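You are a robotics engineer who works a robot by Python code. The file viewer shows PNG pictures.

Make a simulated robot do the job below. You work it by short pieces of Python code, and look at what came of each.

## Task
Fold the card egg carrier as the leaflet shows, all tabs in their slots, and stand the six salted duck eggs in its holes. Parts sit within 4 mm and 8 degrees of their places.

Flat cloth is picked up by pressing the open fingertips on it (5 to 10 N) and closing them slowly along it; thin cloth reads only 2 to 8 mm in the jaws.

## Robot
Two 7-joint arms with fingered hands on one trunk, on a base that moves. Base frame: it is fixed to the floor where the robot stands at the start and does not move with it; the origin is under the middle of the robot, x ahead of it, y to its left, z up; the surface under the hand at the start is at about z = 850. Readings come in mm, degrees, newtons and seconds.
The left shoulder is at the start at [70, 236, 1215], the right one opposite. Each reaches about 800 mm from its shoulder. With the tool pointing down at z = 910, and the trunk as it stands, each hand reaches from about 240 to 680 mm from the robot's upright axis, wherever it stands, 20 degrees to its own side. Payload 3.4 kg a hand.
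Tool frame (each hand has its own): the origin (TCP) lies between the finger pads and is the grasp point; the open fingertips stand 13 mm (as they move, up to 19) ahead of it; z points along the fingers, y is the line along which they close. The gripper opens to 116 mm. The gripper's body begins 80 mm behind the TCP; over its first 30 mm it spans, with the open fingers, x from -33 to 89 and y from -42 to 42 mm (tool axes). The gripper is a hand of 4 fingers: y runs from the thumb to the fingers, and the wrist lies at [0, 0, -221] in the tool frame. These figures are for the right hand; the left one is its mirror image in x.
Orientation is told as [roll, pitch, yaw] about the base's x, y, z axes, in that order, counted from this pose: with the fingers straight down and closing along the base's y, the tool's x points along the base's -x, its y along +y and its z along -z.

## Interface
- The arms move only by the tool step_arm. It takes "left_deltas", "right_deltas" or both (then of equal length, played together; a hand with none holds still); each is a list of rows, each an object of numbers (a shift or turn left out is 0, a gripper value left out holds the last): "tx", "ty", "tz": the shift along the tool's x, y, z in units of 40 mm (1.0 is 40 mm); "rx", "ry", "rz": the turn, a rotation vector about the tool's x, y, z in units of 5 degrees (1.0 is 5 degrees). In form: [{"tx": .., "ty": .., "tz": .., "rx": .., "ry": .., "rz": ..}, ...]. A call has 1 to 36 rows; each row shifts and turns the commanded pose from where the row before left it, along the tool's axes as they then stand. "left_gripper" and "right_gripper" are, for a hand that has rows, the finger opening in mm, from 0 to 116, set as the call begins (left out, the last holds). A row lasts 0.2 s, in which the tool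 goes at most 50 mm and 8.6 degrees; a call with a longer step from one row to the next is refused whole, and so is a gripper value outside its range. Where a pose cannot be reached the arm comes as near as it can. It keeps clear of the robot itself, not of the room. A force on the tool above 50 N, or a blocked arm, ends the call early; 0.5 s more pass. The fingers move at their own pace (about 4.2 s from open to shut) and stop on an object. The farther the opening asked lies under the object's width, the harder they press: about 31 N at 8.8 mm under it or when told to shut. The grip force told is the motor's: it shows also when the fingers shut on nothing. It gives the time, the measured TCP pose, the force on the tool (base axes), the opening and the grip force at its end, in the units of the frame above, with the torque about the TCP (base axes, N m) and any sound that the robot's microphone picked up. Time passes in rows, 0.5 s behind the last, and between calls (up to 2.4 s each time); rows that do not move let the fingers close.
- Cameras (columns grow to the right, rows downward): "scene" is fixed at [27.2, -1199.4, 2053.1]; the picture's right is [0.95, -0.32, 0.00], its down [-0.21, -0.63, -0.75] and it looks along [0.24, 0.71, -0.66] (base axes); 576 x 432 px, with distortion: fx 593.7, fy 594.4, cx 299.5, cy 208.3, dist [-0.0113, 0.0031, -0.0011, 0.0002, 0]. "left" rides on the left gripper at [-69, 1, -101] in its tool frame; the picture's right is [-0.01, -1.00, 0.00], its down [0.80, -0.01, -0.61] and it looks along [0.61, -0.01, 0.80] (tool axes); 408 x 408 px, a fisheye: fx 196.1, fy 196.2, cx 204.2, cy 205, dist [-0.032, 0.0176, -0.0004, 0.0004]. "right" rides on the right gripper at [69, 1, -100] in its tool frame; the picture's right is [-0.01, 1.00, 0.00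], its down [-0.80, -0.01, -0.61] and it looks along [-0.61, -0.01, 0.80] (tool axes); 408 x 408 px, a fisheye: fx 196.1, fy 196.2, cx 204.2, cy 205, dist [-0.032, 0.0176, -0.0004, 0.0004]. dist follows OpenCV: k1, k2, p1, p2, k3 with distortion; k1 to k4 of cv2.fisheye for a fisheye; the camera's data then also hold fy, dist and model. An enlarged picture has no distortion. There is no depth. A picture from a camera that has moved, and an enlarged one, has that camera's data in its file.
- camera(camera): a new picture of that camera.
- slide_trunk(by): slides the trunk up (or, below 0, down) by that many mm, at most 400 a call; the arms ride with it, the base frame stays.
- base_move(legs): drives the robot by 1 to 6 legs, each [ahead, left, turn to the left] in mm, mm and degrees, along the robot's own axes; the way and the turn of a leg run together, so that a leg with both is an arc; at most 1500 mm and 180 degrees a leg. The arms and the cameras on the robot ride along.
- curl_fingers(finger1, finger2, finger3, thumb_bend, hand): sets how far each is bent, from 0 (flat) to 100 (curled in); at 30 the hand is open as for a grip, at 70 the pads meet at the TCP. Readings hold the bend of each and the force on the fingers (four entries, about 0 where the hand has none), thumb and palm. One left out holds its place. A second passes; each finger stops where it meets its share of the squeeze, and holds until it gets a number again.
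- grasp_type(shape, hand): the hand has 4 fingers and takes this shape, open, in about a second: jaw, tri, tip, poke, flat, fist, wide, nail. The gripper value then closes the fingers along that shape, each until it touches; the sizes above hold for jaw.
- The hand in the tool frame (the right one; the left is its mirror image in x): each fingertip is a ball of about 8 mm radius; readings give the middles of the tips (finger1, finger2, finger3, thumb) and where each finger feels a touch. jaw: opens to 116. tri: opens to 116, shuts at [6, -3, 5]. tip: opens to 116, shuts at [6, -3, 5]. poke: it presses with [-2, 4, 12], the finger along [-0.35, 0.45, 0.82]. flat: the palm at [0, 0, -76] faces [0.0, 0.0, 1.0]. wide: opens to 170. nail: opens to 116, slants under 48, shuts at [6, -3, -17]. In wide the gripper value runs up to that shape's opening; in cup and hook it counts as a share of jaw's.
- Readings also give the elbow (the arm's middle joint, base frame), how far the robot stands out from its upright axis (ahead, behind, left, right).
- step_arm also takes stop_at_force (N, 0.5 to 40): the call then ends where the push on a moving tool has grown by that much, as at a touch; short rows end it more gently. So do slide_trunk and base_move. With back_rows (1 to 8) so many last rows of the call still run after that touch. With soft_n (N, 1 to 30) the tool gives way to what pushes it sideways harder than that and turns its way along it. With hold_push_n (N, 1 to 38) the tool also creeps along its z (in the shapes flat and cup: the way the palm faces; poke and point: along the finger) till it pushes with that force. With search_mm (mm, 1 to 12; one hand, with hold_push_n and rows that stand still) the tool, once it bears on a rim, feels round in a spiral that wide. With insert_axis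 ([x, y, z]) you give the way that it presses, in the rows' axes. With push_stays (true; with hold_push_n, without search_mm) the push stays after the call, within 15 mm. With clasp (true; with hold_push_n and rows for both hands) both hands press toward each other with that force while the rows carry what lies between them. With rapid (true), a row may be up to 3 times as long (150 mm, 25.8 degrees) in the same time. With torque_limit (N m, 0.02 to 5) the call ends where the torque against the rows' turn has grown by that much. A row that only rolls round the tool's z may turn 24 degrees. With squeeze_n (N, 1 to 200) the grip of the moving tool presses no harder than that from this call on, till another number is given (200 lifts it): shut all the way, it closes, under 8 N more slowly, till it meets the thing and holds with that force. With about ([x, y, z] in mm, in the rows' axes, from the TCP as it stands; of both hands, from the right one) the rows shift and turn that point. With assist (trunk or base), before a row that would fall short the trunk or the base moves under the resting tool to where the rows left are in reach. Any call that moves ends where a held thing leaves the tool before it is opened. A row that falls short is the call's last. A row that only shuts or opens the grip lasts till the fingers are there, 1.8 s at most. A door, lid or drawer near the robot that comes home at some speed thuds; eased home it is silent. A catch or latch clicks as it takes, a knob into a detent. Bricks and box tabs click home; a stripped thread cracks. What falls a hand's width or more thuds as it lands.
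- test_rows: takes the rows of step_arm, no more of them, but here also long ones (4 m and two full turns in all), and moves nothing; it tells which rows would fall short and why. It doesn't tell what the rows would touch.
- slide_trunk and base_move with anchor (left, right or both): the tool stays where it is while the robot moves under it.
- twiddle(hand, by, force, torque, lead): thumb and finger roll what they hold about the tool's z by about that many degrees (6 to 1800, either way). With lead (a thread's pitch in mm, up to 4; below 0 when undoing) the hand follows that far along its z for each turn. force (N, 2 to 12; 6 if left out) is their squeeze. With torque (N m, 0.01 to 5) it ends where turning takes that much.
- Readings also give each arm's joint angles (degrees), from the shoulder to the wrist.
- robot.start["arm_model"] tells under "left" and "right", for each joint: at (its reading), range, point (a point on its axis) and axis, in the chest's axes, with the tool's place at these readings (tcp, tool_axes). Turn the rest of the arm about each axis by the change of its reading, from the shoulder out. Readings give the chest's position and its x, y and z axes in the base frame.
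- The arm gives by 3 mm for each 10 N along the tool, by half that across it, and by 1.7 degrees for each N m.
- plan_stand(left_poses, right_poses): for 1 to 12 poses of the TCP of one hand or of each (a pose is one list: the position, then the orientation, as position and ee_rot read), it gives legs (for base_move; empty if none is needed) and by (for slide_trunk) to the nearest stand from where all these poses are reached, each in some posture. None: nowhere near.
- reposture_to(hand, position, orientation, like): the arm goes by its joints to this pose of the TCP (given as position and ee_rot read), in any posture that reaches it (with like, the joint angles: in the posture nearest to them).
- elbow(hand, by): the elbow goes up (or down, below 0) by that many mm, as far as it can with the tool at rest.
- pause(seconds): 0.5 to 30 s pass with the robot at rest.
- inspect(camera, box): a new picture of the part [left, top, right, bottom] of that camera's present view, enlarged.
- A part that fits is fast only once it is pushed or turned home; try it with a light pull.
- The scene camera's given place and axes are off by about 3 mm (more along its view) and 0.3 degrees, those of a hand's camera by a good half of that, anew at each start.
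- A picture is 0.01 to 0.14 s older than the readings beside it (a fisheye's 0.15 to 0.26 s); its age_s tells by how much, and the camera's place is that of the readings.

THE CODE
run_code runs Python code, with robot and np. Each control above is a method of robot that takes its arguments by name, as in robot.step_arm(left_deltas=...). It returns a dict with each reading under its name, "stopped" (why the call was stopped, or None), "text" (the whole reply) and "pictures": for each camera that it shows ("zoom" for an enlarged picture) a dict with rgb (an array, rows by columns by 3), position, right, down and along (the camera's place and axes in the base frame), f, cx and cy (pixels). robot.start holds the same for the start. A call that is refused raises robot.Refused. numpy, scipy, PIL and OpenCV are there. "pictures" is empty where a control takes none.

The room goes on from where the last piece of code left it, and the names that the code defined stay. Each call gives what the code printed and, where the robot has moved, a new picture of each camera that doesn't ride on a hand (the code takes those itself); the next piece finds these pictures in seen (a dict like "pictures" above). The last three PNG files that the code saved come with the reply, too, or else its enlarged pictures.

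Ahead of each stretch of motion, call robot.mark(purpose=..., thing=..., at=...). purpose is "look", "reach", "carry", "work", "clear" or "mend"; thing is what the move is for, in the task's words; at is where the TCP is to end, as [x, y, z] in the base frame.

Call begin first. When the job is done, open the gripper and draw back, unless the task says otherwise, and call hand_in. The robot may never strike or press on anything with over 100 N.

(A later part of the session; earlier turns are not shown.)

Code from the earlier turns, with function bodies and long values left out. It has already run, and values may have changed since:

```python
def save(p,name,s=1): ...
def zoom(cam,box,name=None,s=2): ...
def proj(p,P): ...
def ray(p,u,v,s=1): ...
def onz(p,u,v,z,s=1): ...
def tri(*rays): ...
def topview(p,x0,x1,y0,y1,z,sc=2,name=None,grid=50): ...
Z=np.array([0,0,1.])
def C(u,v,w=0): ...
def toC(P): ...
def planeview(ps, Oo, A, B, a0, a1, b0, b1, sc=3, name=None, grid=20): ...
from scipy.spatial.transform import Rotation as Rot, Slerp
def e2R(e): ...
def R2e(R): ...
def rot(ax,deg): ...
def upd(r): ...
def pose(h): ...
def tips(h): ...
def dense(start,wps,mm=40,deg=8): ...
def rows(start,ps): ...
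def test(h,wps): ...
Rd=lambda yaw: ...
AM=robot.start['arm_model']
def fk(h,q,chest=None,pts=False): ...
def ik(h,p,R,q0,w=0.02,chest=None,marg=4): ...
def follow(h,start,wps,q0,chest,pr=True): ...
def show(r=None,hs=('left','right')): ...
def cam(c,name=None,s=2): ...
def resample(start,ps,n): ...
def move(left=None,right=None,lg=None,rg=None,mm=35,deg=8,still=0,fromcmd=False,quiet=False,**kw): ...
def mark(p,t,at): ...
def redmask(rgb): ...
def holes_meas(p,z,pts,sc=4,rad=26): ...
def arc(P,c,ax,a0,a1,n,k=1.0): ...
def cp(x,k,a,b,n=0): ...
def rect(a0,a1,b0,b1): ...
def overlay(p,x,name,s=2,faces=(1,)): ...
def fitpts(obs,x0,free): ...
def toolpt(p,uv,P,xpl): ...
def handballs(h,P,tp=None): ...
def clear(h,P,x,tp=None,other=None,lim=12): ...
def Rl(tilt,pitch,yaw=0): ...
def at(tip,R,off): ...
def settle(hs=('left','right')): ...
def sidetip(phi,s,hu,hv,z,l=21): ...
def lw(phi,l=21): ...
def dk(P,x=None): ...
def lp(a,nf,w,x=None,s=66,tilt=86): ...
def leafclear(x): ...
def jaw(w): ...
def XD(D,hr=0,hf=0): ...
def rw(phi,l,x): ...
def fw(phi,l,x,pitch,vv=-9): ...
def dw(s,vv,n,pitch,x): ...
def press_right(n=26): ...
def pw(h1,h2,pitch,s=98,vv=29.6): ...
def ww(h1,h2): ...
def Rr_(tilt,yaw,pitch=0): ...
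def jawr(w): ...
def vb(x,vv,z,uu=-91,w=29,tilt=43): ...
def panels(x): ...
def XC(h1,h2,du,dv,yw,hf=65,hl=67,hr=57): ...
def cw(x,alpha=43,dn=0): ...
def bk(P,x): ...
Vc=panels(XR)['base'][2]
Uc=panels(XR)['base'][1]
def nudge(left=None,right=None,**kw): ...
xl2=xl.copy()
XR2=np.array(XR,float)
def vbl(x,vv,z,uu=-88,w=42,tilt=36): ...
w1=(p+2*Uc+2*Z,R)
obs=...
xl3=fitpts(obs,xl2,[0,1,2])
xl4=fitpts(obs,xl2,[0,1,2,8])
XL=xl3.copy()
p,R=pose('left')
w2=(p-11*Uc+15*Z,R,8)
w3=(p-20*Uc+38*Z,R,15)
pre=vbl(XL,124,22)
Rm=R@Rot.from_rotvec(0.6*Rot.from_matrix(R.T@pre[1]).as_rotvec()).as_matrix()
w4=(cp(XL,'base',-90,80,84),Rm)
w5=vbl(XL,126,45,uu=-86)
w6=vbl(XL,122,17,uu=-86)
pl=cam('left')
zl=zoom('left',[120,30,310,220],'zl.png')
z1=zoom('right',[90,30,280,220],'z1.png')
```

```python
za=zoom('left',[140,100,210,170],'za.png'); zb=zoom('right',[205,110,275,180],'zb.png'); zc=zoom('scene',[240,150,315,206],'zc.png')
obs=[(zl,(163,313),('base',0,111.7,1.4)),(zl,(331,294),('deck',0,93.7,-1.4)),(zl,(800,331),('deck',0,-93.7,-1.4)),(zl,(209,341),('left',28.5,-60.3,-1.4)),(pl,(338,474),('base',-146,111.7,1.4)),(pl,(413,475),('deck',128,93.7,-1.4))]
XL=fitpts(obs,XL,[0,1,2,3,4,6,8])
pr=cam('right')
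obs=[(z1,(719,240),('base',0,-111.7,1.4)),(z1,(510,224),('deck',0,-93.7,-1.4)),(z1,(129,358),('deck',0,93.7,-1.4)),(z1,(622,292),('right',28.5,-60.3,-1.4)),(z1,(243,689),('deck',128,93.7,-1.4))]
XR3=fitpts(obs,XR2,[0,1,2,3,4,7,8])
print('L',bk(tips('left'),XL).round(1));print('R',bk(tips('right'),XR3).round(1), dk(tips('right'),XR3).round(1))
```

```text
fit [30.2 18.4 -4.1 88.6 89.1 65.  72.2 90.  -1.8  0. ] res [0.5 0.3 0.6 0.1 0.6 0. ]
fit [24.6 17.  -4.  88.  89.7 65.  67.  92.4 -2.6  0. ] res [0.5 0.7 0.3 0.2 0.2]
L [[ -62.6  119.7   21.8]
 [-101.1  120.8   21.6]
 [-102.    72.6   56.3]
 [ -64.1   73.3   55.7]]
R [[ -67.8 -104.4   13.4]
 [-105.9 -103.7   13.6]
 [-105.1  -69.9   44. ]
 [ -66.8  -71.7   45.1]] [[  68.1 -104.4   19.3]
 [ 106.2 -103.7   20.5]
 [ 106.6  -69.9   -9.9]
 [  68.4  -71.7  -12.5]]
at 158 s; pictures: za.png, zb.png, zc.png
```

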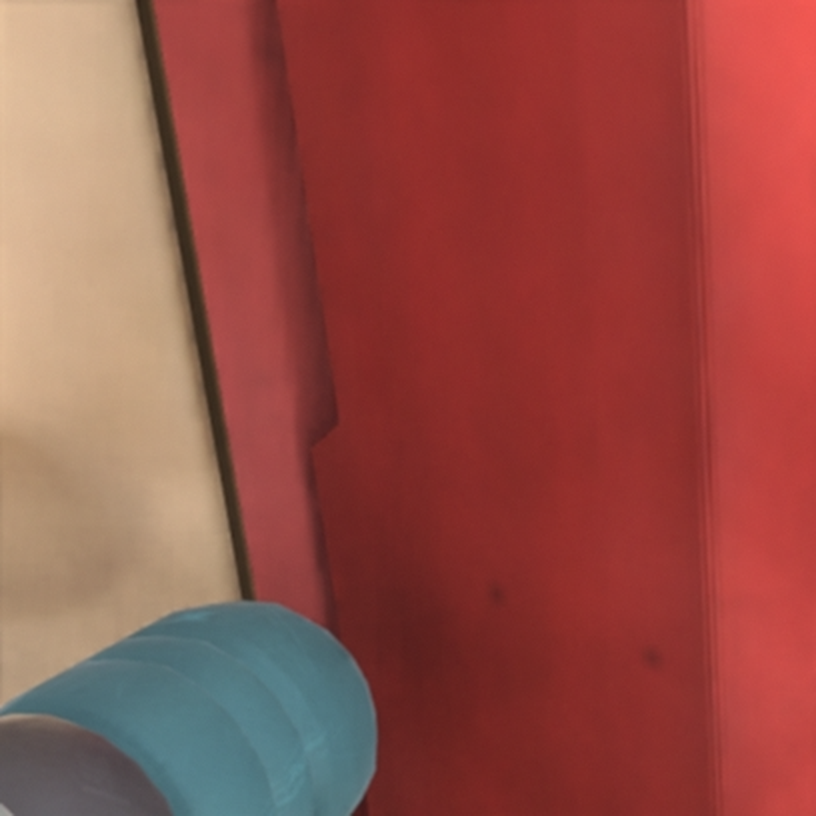

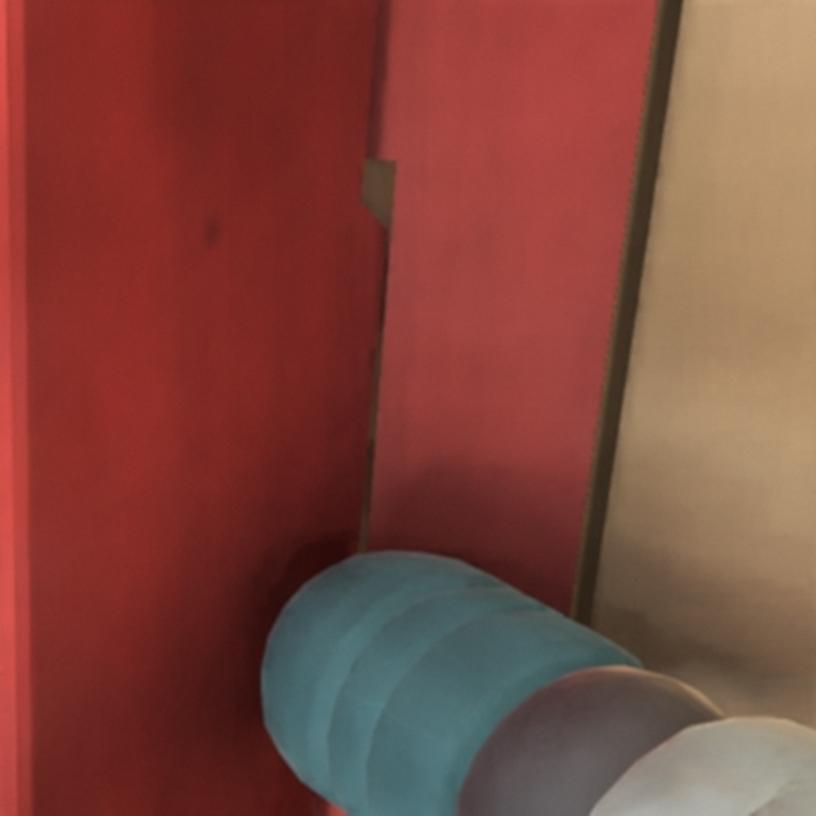

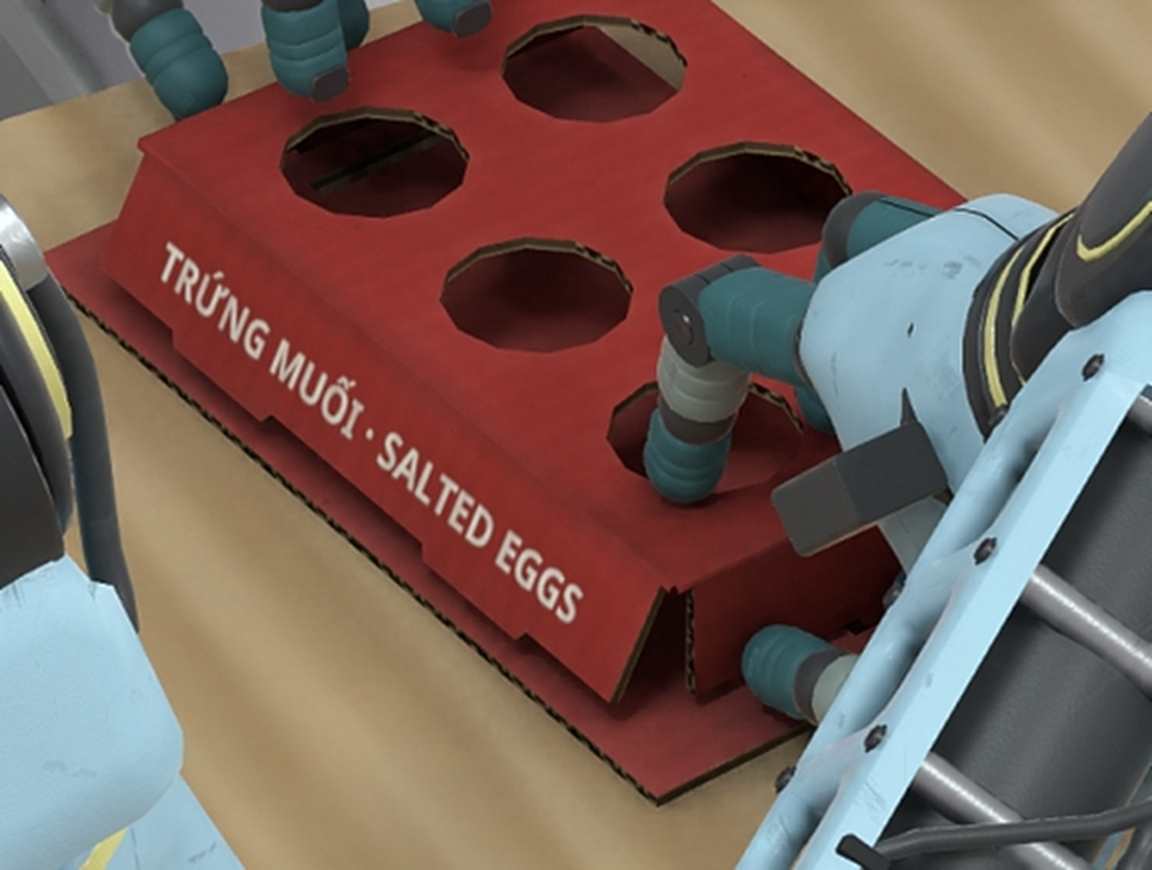

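```python
XLy=XL.copy()
def vbl2(vv,z,uu=-84,tilt=36,yaw=-5): return at(cp(XL,'base',uu,vv,z),Rl(tilt,0,yaw),[0,29,5.5])
a=vbl2(114,14.5); b=vbl2(101,13.5)
mark('work','left flap',b[0])
r=move(left=[a+(6,),b+(3,)],still=2); settle()
print('L',bk(tips('left'),XL).round(1));print('R',bk(tips('right'),XR3).round(1))
za=zoom('left',[140,100,210,170],'za.png'); zb=zoom('right',[205,110,275,180],'zb.png'); zl=zoom('left',[120,30,310,220],'zl.png')
```

```text
stopped: None t 160.3
{'left_mean force': [-0.87, 4.01, 1.91], 'left_touch': [[-20.2, 26.2, 9.6], [18.7, 26.1, 9.8], None, None], 'right_mean force': [0.72, -3.03, 1.31], 'right_touch': [[17.9, 17.8, 9.6], [-19.0, 18.6, 8.8], None, None], "left joints allow a turn about the tool's z of": [110.0, -240.0]}
left C [-47.8 105.4  34. ] rot [-35.7, -0.5, 19.0] F(uvz) [0.7 5.  1.3] M [0.09, 0.02, -0.01] w 41.9 gf 0.1 ff [1.9, 2.3, 0.0, 0.0, 0.0, 0.0]
right C [-68.5 -69.4  30.3] rot [-43.1, 0.1, -162.2] F(uvz) [ 0.4 -4.   1.2] M [-0.1, 0.04, 0.06] w 29.6 gf 0.1 ff [0.5, 3.0, 0.3, 0.0, 0.0, 0.1]
L [[ -66.4  100.4   13.5]
 [-104.1  101.8   13. ]
 [-105.6   52.3   48.6]
 [ -67.8   53.    48.1]]
R [[ -68.4 -106.1   14.1]
 [-106.5 -105.5   14.3]
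 [-106.2  -71.3   47.1]
 [ -67.6  -73.2   45.6]]
at 160 s; pictures: scene, za.png, zb.png, zl.png
```

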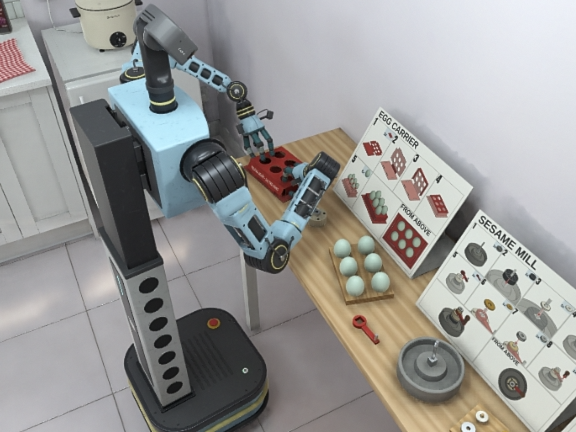

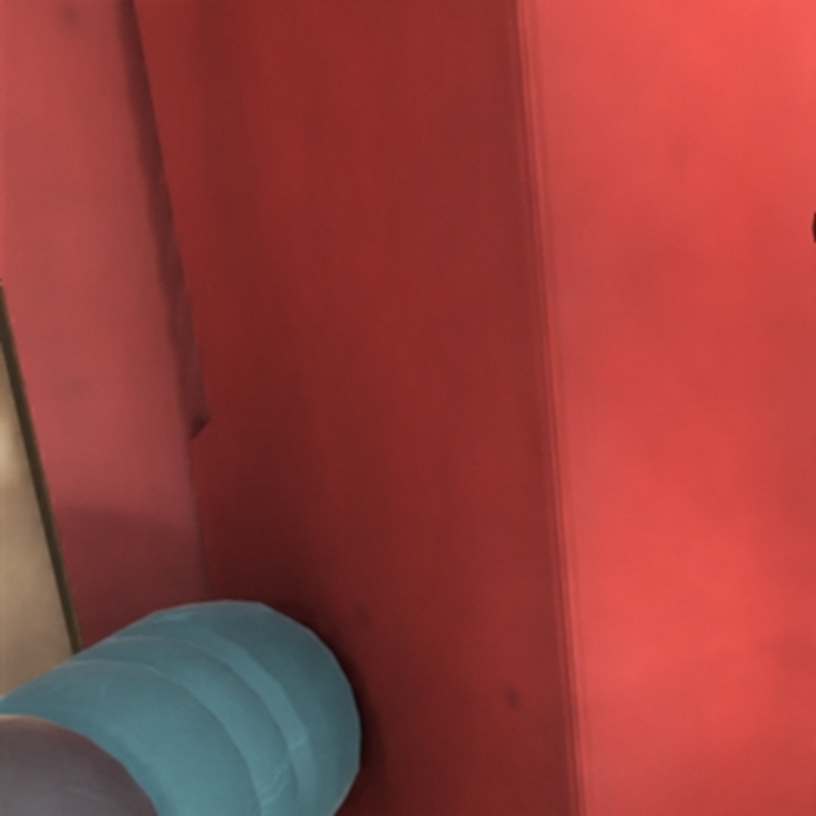

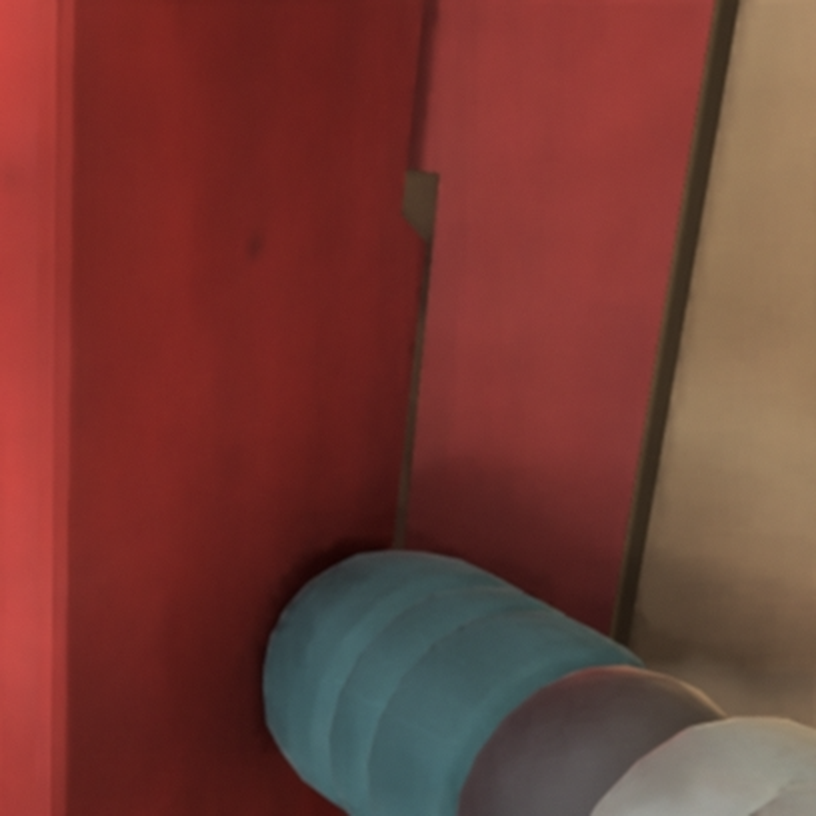

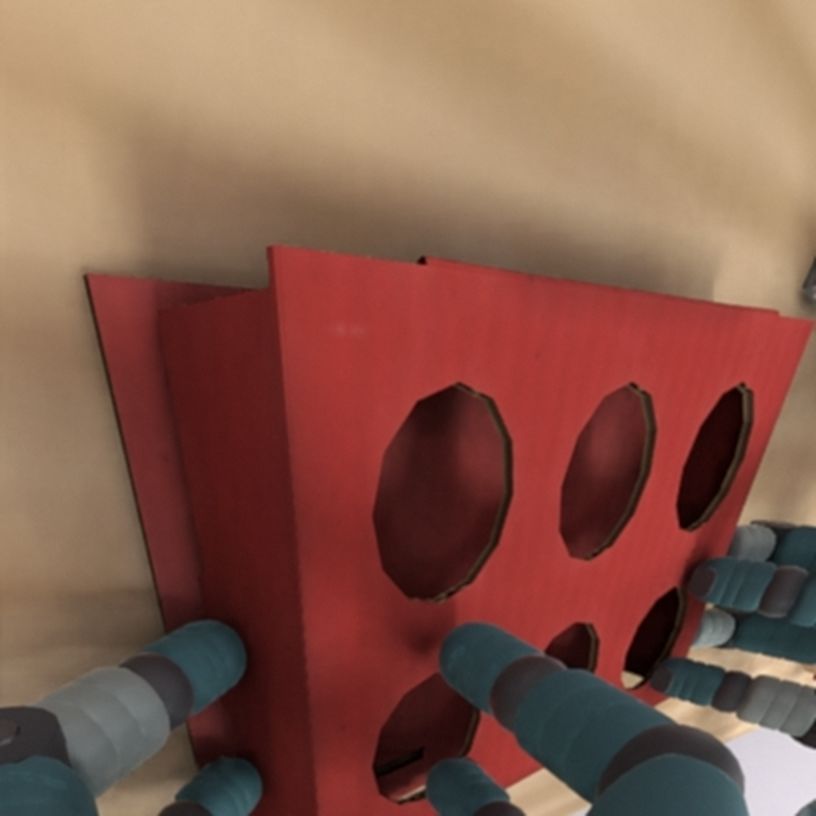

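```python
obs=[(zl,(87,274),('base',0,111.7,1.4)),(zl,(272,246),('deck',0,93.7,-1.4)),(zl,(813,320),('deck',0,-93.7,-1.4)),(zl,(159,309),('left',28.5,-60.3,-1.4)),(za,(211,419),('left',28.5,-18,-1.4)),(za,(80,645),('base',-62,111.7,1.4)),(za,(3,283),('base',-40,111.7,1.4))]
XL2=fitpts(obs[:5],XL,[0,1,2,6,8])
print('L',bk(tips('left'),XL2).round(1))
```

```text
fit [28.8 12.6 -4.5 88.6 89.1 65.  77.6 90.  -2.1  0. ] res [0.4 0.5 0.1 0.4 0.3]
L [[ -66.2  105.9   13.8]
 [-103.9  107.    13.3]
 [-105.1   57.5   48.9]
 [ -67.3   58.5   48.4]]
at 160 s; pictures: none, as the robot has not moved
```

```python
mark('work','left flap',pose('left')[0]-5*Vc)
r=nudge(left=(0,-5,0),mm=2,still=2)
za=zoom('left',[140,100,210,170],'za.png'); zb=zoom('right',[205,110,275,180],'zb.png'); zl=zoom('left',[120,30,310,220],'zl.png')
```

```text
stopped: None t 162.1
{'left_mean force': [-0.53, 2.78, -0.2], 'left_touch': [[-19.6, 23.5, 8.0], [18.8, 22.3, 8.4], None, None], 'right_mean force': [0.49, -2.08, 1.11], 'right_touch': [None, [-18.8, 17.6, 9.0], [-19.9, -16.5, 8.1], None], "left joints allow a turn about the tool's z of": [110.0, -240.0]}
left C [-48.8  98.6  32.8] rot [-35.8, -0.5, 19.0] F(uvz) [ 1.8  2.9 -0.6] M [0.04, 0.02, 0.02] w 41.9 gf 0.0 ff [1.7, 0.7, 0.0, 0.0, 0.0, 0.0]
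right C [-68.6 -68.9  30.2] rot [-43.1, 0.0, -162.2] F(uvz) [-0.4 -1.7  0.9] M [-0.04, 0.04, 0.01] w 29.3 gf 0.1 ff [0.0, 2.2, 0.9, 0.0, 0.1, 0.0]
at 162 s; pictures: scene, za.png, zb.png, zl.png
```

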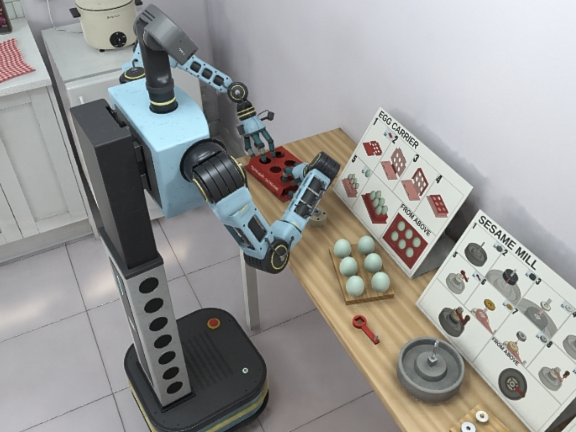

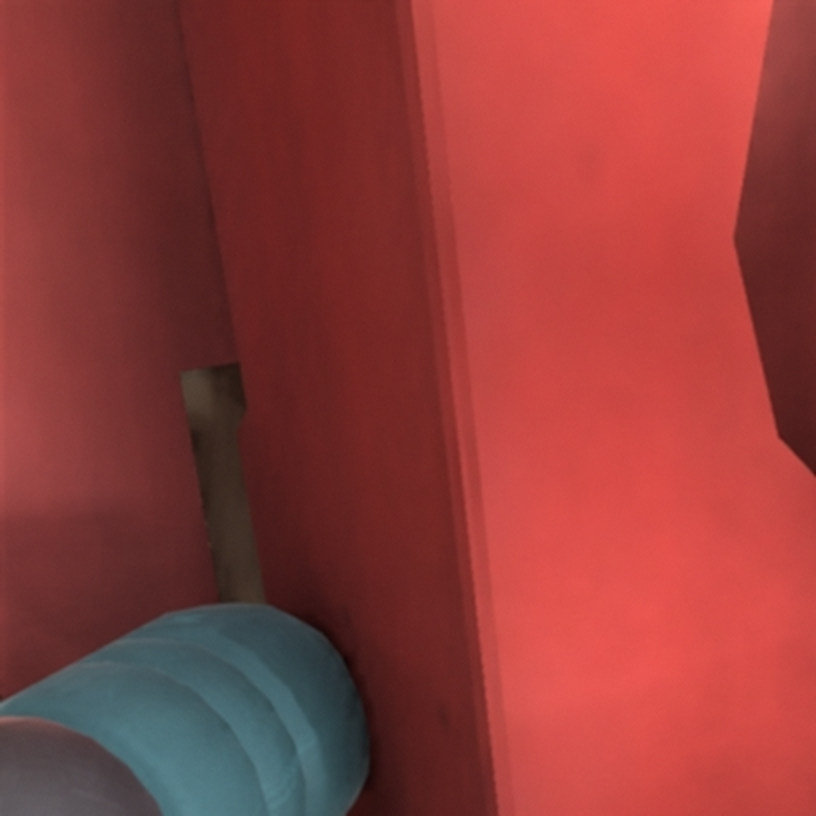

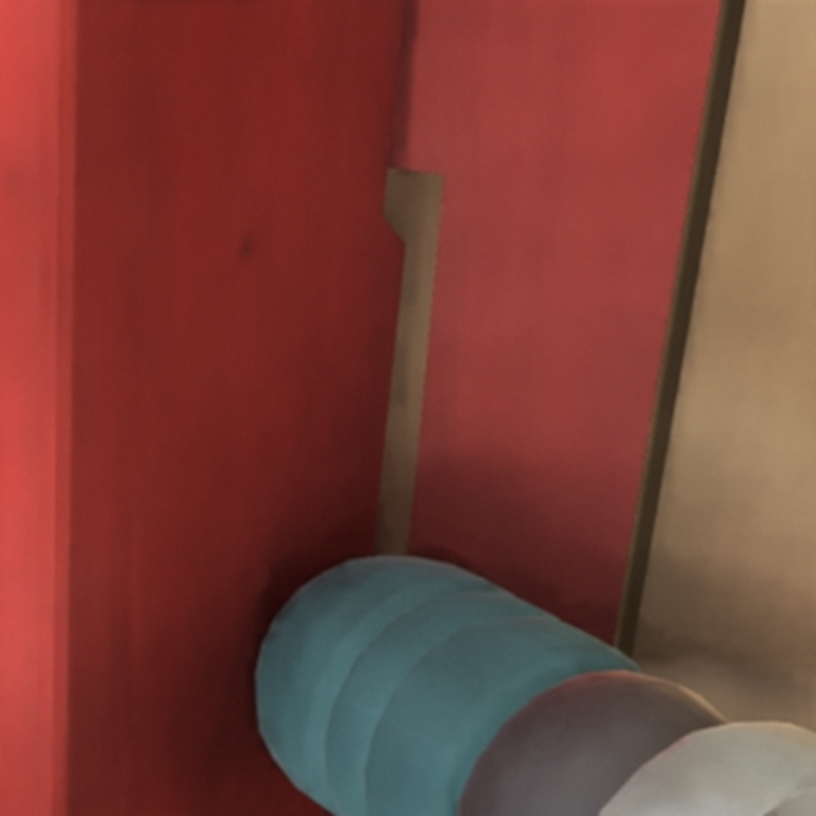

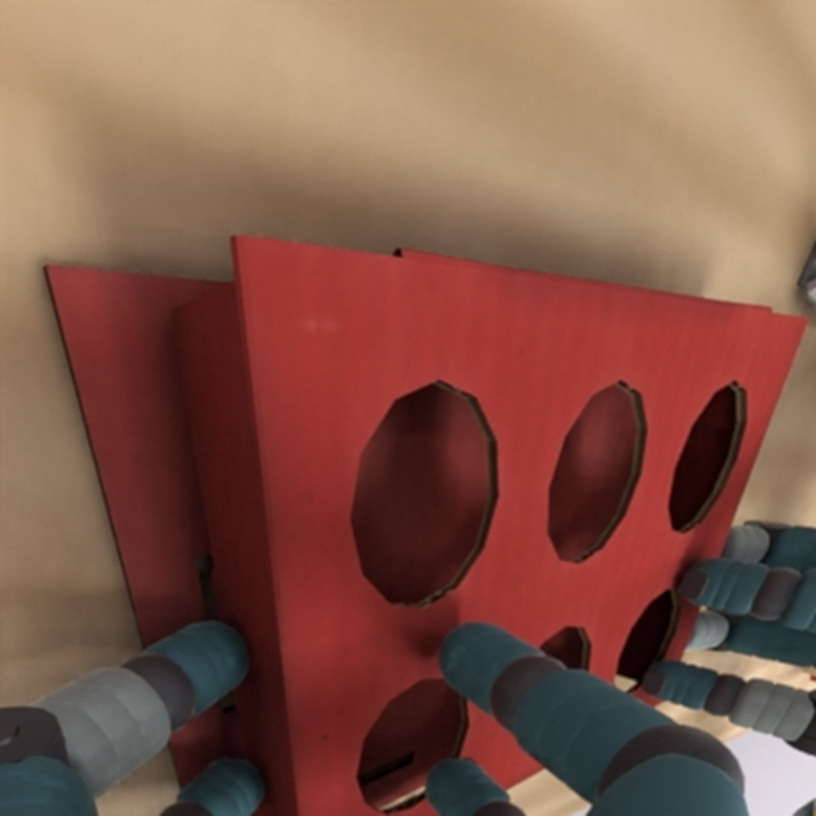

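```python
pl=cam('left','l.png'); z1=zoom('right',[90,30,280,220],'z1.png')
obs=[(zl,(47,265),('base',0,111.7,1.4)),(zl,(235,235),('deck',0,93.7,-1.4)),(zl,(807,318),('deck',0,-93.7,-1.4)),(zl,(173,311),('left',28.5,-60.3,-1.4)),(za,(247,405),('left',28.5,-18,-1.4)),(za,(181,372),('base',-44,96.7,1.4)),(zl,(222,713),('base',-84,96.7,1.4))]
XL3=fitpts(obs,XL2,[0,1,2,3,4,6,8])
print('L',bk(tips('left'),XL3).round(1)); print('tab',[bk(cp(XL3,'left',31.3,b),XL3).round(1) for b in (-16,16)])
```

```text
fit [28.3 13.6 -4.5 88.5 89.1 65.  94.3 90.  -0.1  0. ] res [0.3 0.8 0.1 0.3 0.2 0.5 0.2]
L [[ -66.6   99.5   13.8]
 [-104.5  101.1   14.6]
 [-105.3   52.    48.4]
 [ -67.5   53.    47.8]]
tab [array([-48.5,  91.4,   0.8]), array([-80.5,  91.4,   2.1])]
at 162 s; pictures: l.png, z1.png
```

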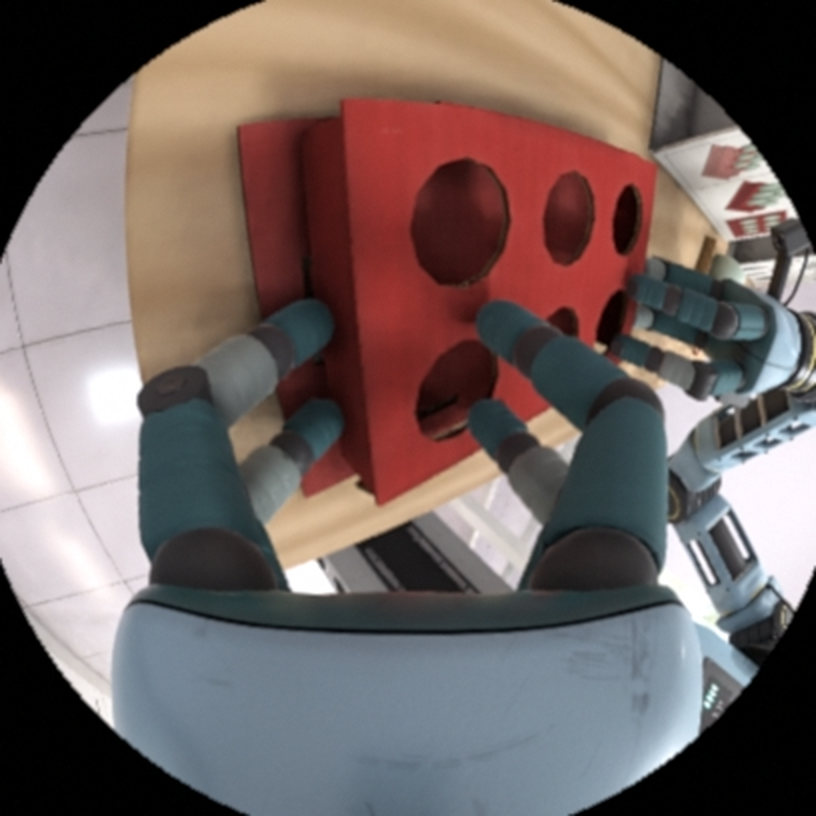

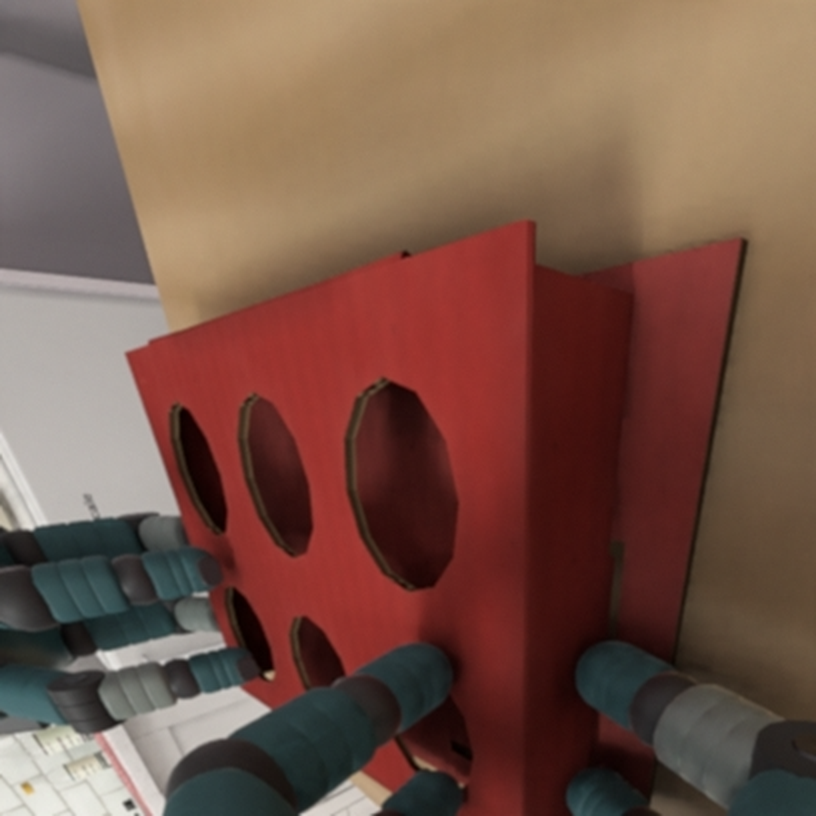

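```python
p,R=pose('left'); tipm=p+R@np.array([0,29,5.5]); print(bk(tipm,XL3))
def vl(d,tilt,yaw=-4.5): return at(tipm+d[0]*Uc+d[1]*Vc+d[2]*Z,Rl(tilt,0,yaw),[0,29,5.5])
a=vl((0,2,0),31); b=vl((0,2,0),22)
mark('work','left and right tabs',b[0])
r=move(left=[a,b],deg=2,still=2); settle()
print('L',bk(tips('left'),XL3).round(1))
za=zoom('left',[140,100,210,170],'za.png'); zb=zoom('right',[205,110,275,180],'zb.png'); zl=zoom('left',[120,30,310,220],'zl.png')
```

```text
[-85.5  99.4  13.3]
stopped: None t 164.7
heard click, click
{'left_mean force': [-2.61, 2.63, 8.74], 'left_touch': [None, None, None, [-17.8, -30.7, 12.7]], 'right_mean force': [1.12, -1.87, -0.99], 'right_touch': [None, [-19.2, 17.8, 9.0], None, None], "left joints allow a turn about the tool's z of": [130.0, -210.0], 'heard': 'click, click'}
left C [-49.1  96.   31.4] rot [-22.4, -0.4, 19.7] F(uvz) [-1.5  3.7  9.4] M [-0.27, -0.3, 0.03] w 42.5 gf 0.0 ff [0.0, 0.1, 0.0, 0.1, 9.2, 0.0]
right C [-69.8 -67.9  29.5] rot [-43.1, 0.1, -162.2] F(uvz) [-1.4 -2.9 -0.8] M [-0.03, -0.01, 0.02] w 29.2 gf 0.0 ff [0.3, 2.3, 0.1, 0.0, 0.0, 0.0]
L [[ -66.9  100.6   15.9]
 [-104.8  101.3   17. ]
 [-104.7   45.7   38.3]
 [ -67.6   47.2   38.6]]
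at 165 s; pictures: scene, za.png, zb.png, zl.png
```

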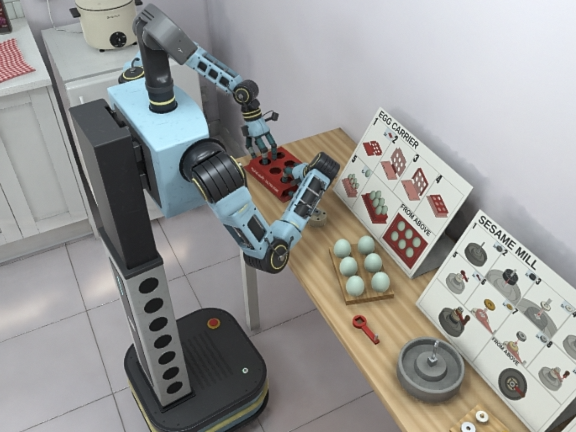

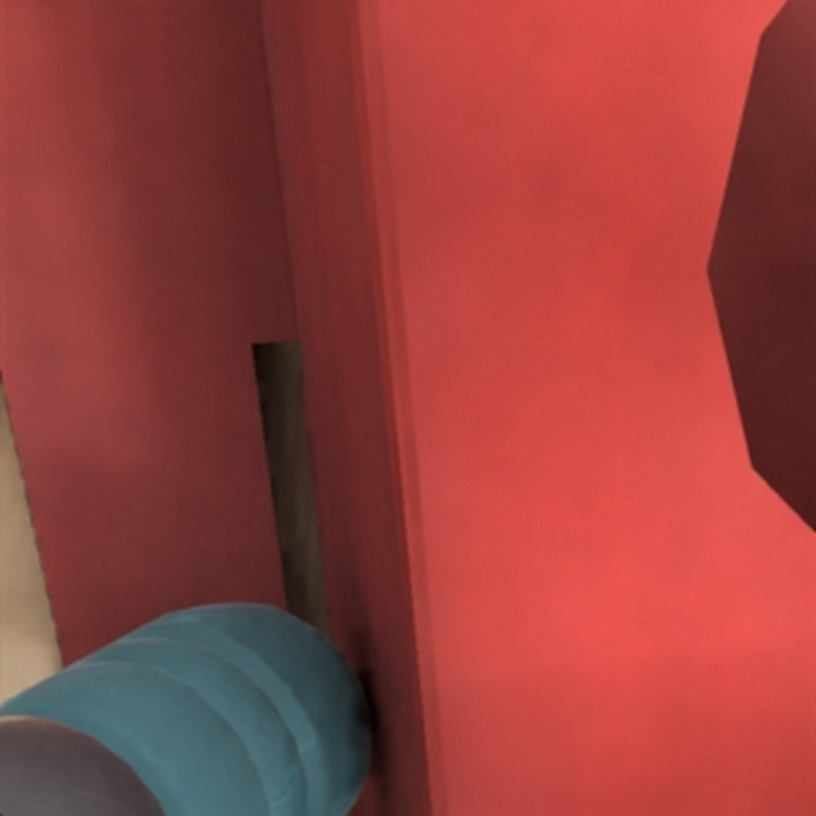

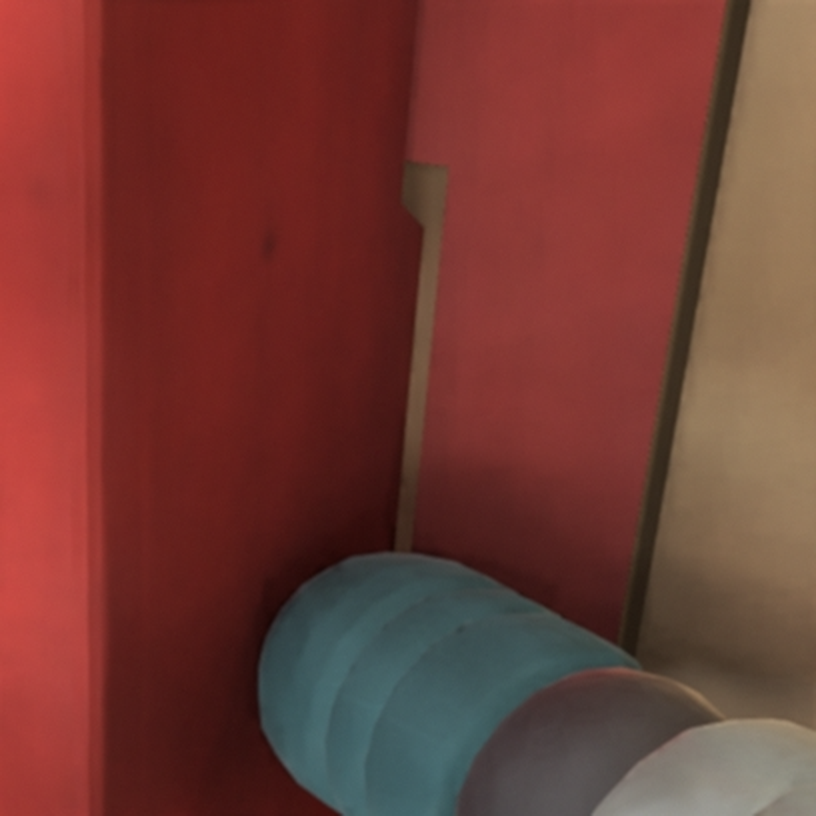

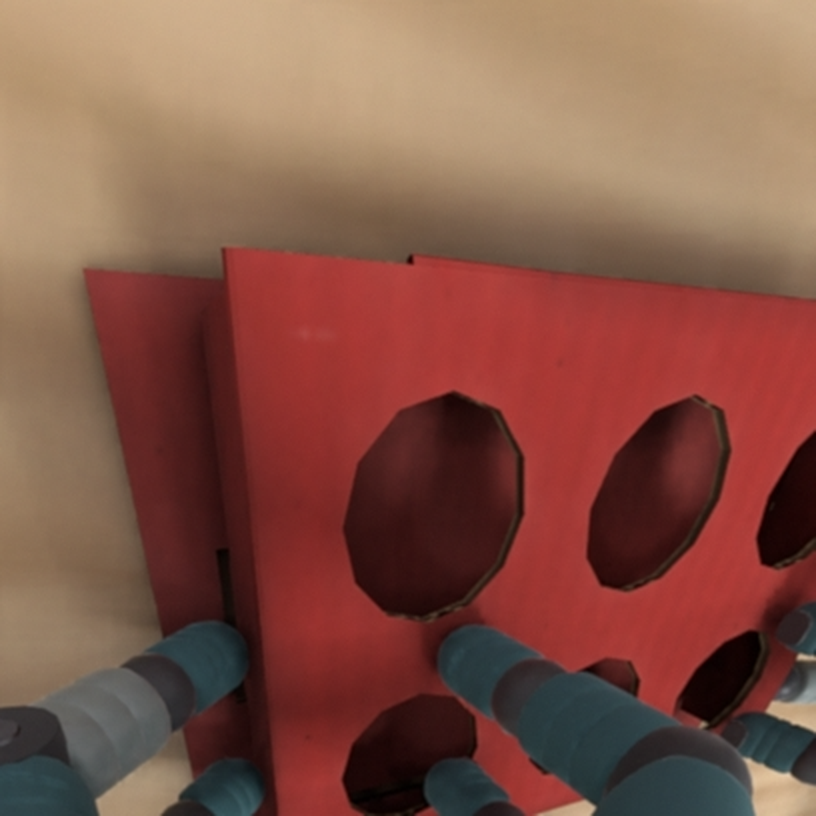

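```python
z1=zoom('right',[90,30,280,220],'z1.png')
print(AM['right']['range'])
XR4=XR3.copy(); XR4[:3]=[23,12.5,-4.4]; XR4[3:5]=[90,90]; XR4[6:8]=90; XR4[8]=-1.5
overlay(z1,XR4,'o.png')
def vf(uu,vv,z,yaw=-20,tilt=43,x=None):
    x=XR4 if x is None else x
    return at(cp(x,'base',uu,vv,z),Rr_(tilt,x[2]+yaw),[19,22.5,5])
p,R=pose('right')
wp=[(p-7*Vc+12*Z,R),(p-9*Vc+34*Z-15*Uc,R),vf(-158,-5,45),vf(-156,8,13),vf(-134,14,12)]
test('right',wp)
ob=handballs('left',pose('left'))
for P in dense((p,R),wp,20,8):
    print(bk(P[0]+jawr(29)@P[1].T,XR4)[0].round(0), clear('right',P,XR4,jawr(29),ob,20))
```

```text
[[-66.0, 170.0], [-23.0, 147.0], [-147.0, 147.0], [2.0, 144.0], [-164.0, 164.0], [-115.0, 115.0], [-172.0, 172.0]]
right every row is in reach
right fingertips at the last pose, as now bent (base frame): [[381.0, 240.0, 861.0], [343.0, 240.0, 861.0], [343.0, 273.0, 893.0], [381.0, 273.0, 892.0]]
[ -67. -106.   25.] base:f1_d0.0 15.5 deck:f2_d0.0 3.1 front:f2_d0.0 17.8 right:f2_d0.0 2.1 table:f1_d0.0 17.0
[ -75. -107.   36.] deck:f2_d0.0 4.2 front:f2_d0.0 12.7 right:f2_d0.0 4.2
[ -82. -108.   47.] deck:f2_d0.0 12.0 front:f2_d0.0 15.0 right:f2_d0.0 12.0
[-93. -93.  47.] deck:f1_d0.0 7.2 front:f2_d0.0 7.5 right:f1_d0.0 7.2
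[-104.  -79.   46.] deck:f1_d0.0 7.0 front:f2_d0.0 11.8 right:f1_d0.2 9.5
[-115.  -64.   46.] deck:f1_d0.0 6.7 front:f1_d0.0 11.6 right:f1_d0.5 11.9
[-125.  -49.   46.] deck:f1_d0.0 6.4 front:f1_d0.0 6.6 right:f1_d0.8 16.0
[-136.  -35.   46.] deck:f1_d0.0 8.2 front:f1_d0.0 8.2
[-147.  -20.   45.] deck:f1_d0.0 15.1 front:f1_d0.0 15.1
[-158.   -5.   45.] 
[-157.    1.   29.] deck:f1_d0.0 19.6 front:f1_d0.0 16.5 other:f4_d0.6 19.9
[-156.    8.   13.] base:f1_d0.0 7.0 deck:f4_d0.0 12.2 front:f1_d0.0 8.8 table:f1_d0.0 5.1 other:f4_d0.9 17.9
[-145.   11.   12.] base:f1_d0.0 3.1 deck:f4_d0.0 5.0 front:f1_d0.0 -1.4 table:f1_d0.0 4.6 other:f4_d0.9 6.6
[-134.   14.   12.] base:f1_d0.0 2.6 deck:f4_d0.0 3.3 front:f1_d0.1 -9.5 table:f1_d0.0 4.1 other:f4_d0.9 -4.7
at 165 s; pictures: scene, z1.png, o.png
```

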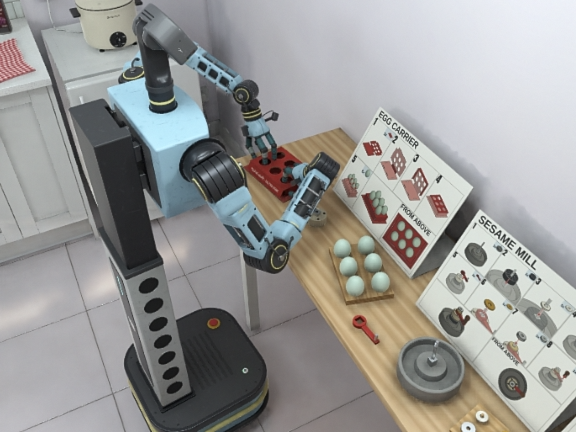

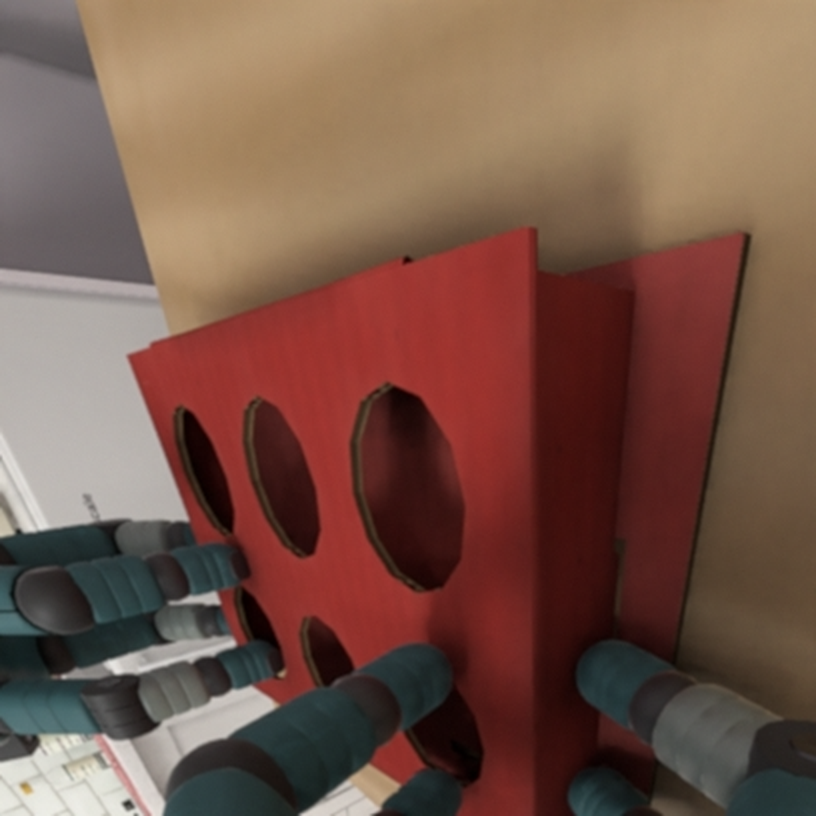

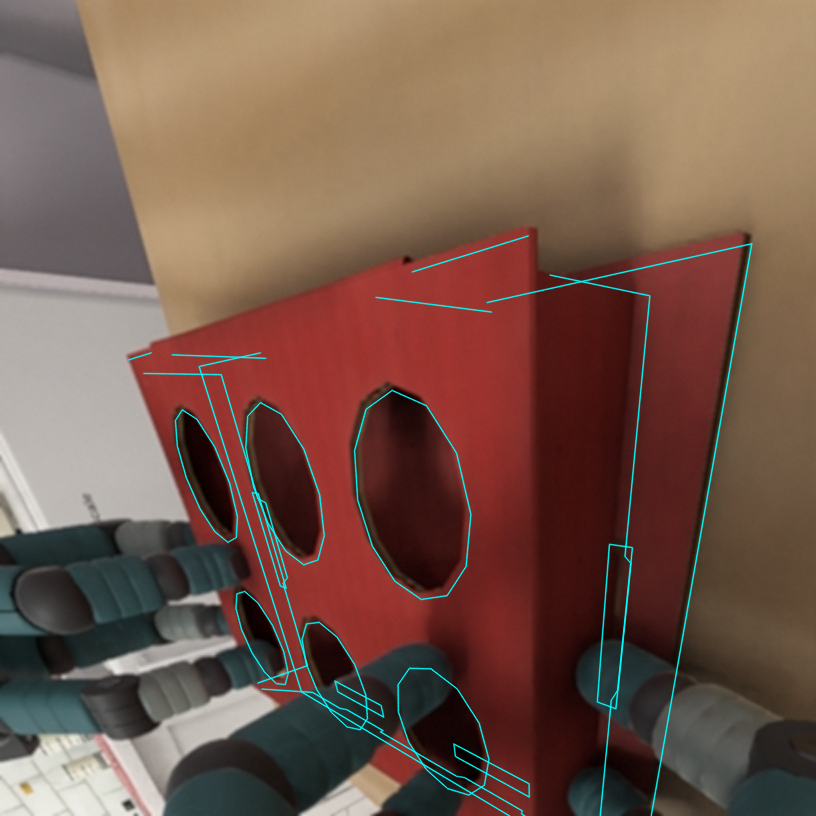

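```python
XR4[:2]=[24.3,13.3]
p,R=pose('right')
wp=[(p-8*Vc+10*Z,R,8),(p-10*Vc+36*Z-15*Uc,R,18),vf(-160,-14,50,-22),vf(-156,-4,13,-22)+(12,)]
print(clear('right',vf(-134,2,12,-22),XR4,jawr(29),ob,20))
mark('reach','front flap',wp[-1][0])
r=move(right=wp); settle()
print('R',bk(tips('right'),XR4).round(1))
pr=cam('right'); overlay(pr,XR4,'or.png'); zc=zoom('scene',[240,150,315,206],'zc.png'); save(pr,'r.png',2)
```

```text
base:f1_d0.0 2.6 deck:f4_d0.0 3.3 front:f1_d0.1 -9.6 table:f1_d0.0 4.1 other:f4_d0.9 -2.5
stopped: None t 168.4
{'left_touch': [None, None, None, [-17.7, -31.5, 13.1]], "right joints allow a turn about the tool's z of": [30.0, -360.0]}
left C [-49.5  96.6  31.9] rot [-22.4, -0.4, 19.7] F(uvz) [ 0.2 -0.1  8.5] M [-0.25, -0.28, -0.03] w 42.6 gf 0.1 ff [0.0, 0.1, 0.0, 0.0, 8.4, 0.1]
right C [-144.4   40.1   28.3] rot [-43.0, 0.1, 178.0] F(uvz) [-0.9 -0.5 -0.3] M [-0.02, -0.01, -0.01] w 29.4 gf 0.0 ff [0.0, 0.1, 0.0, 0.1, 0.0, 0.0]
R [[-155.6   -4.4   13.1]
 [-192.7    7.8   12.9]
 [-180.3   40.3   44.5]
 [-144.5   25.5   43.2]]
at 168 s; pictures: scene, or.png, zc.png, r.png
```

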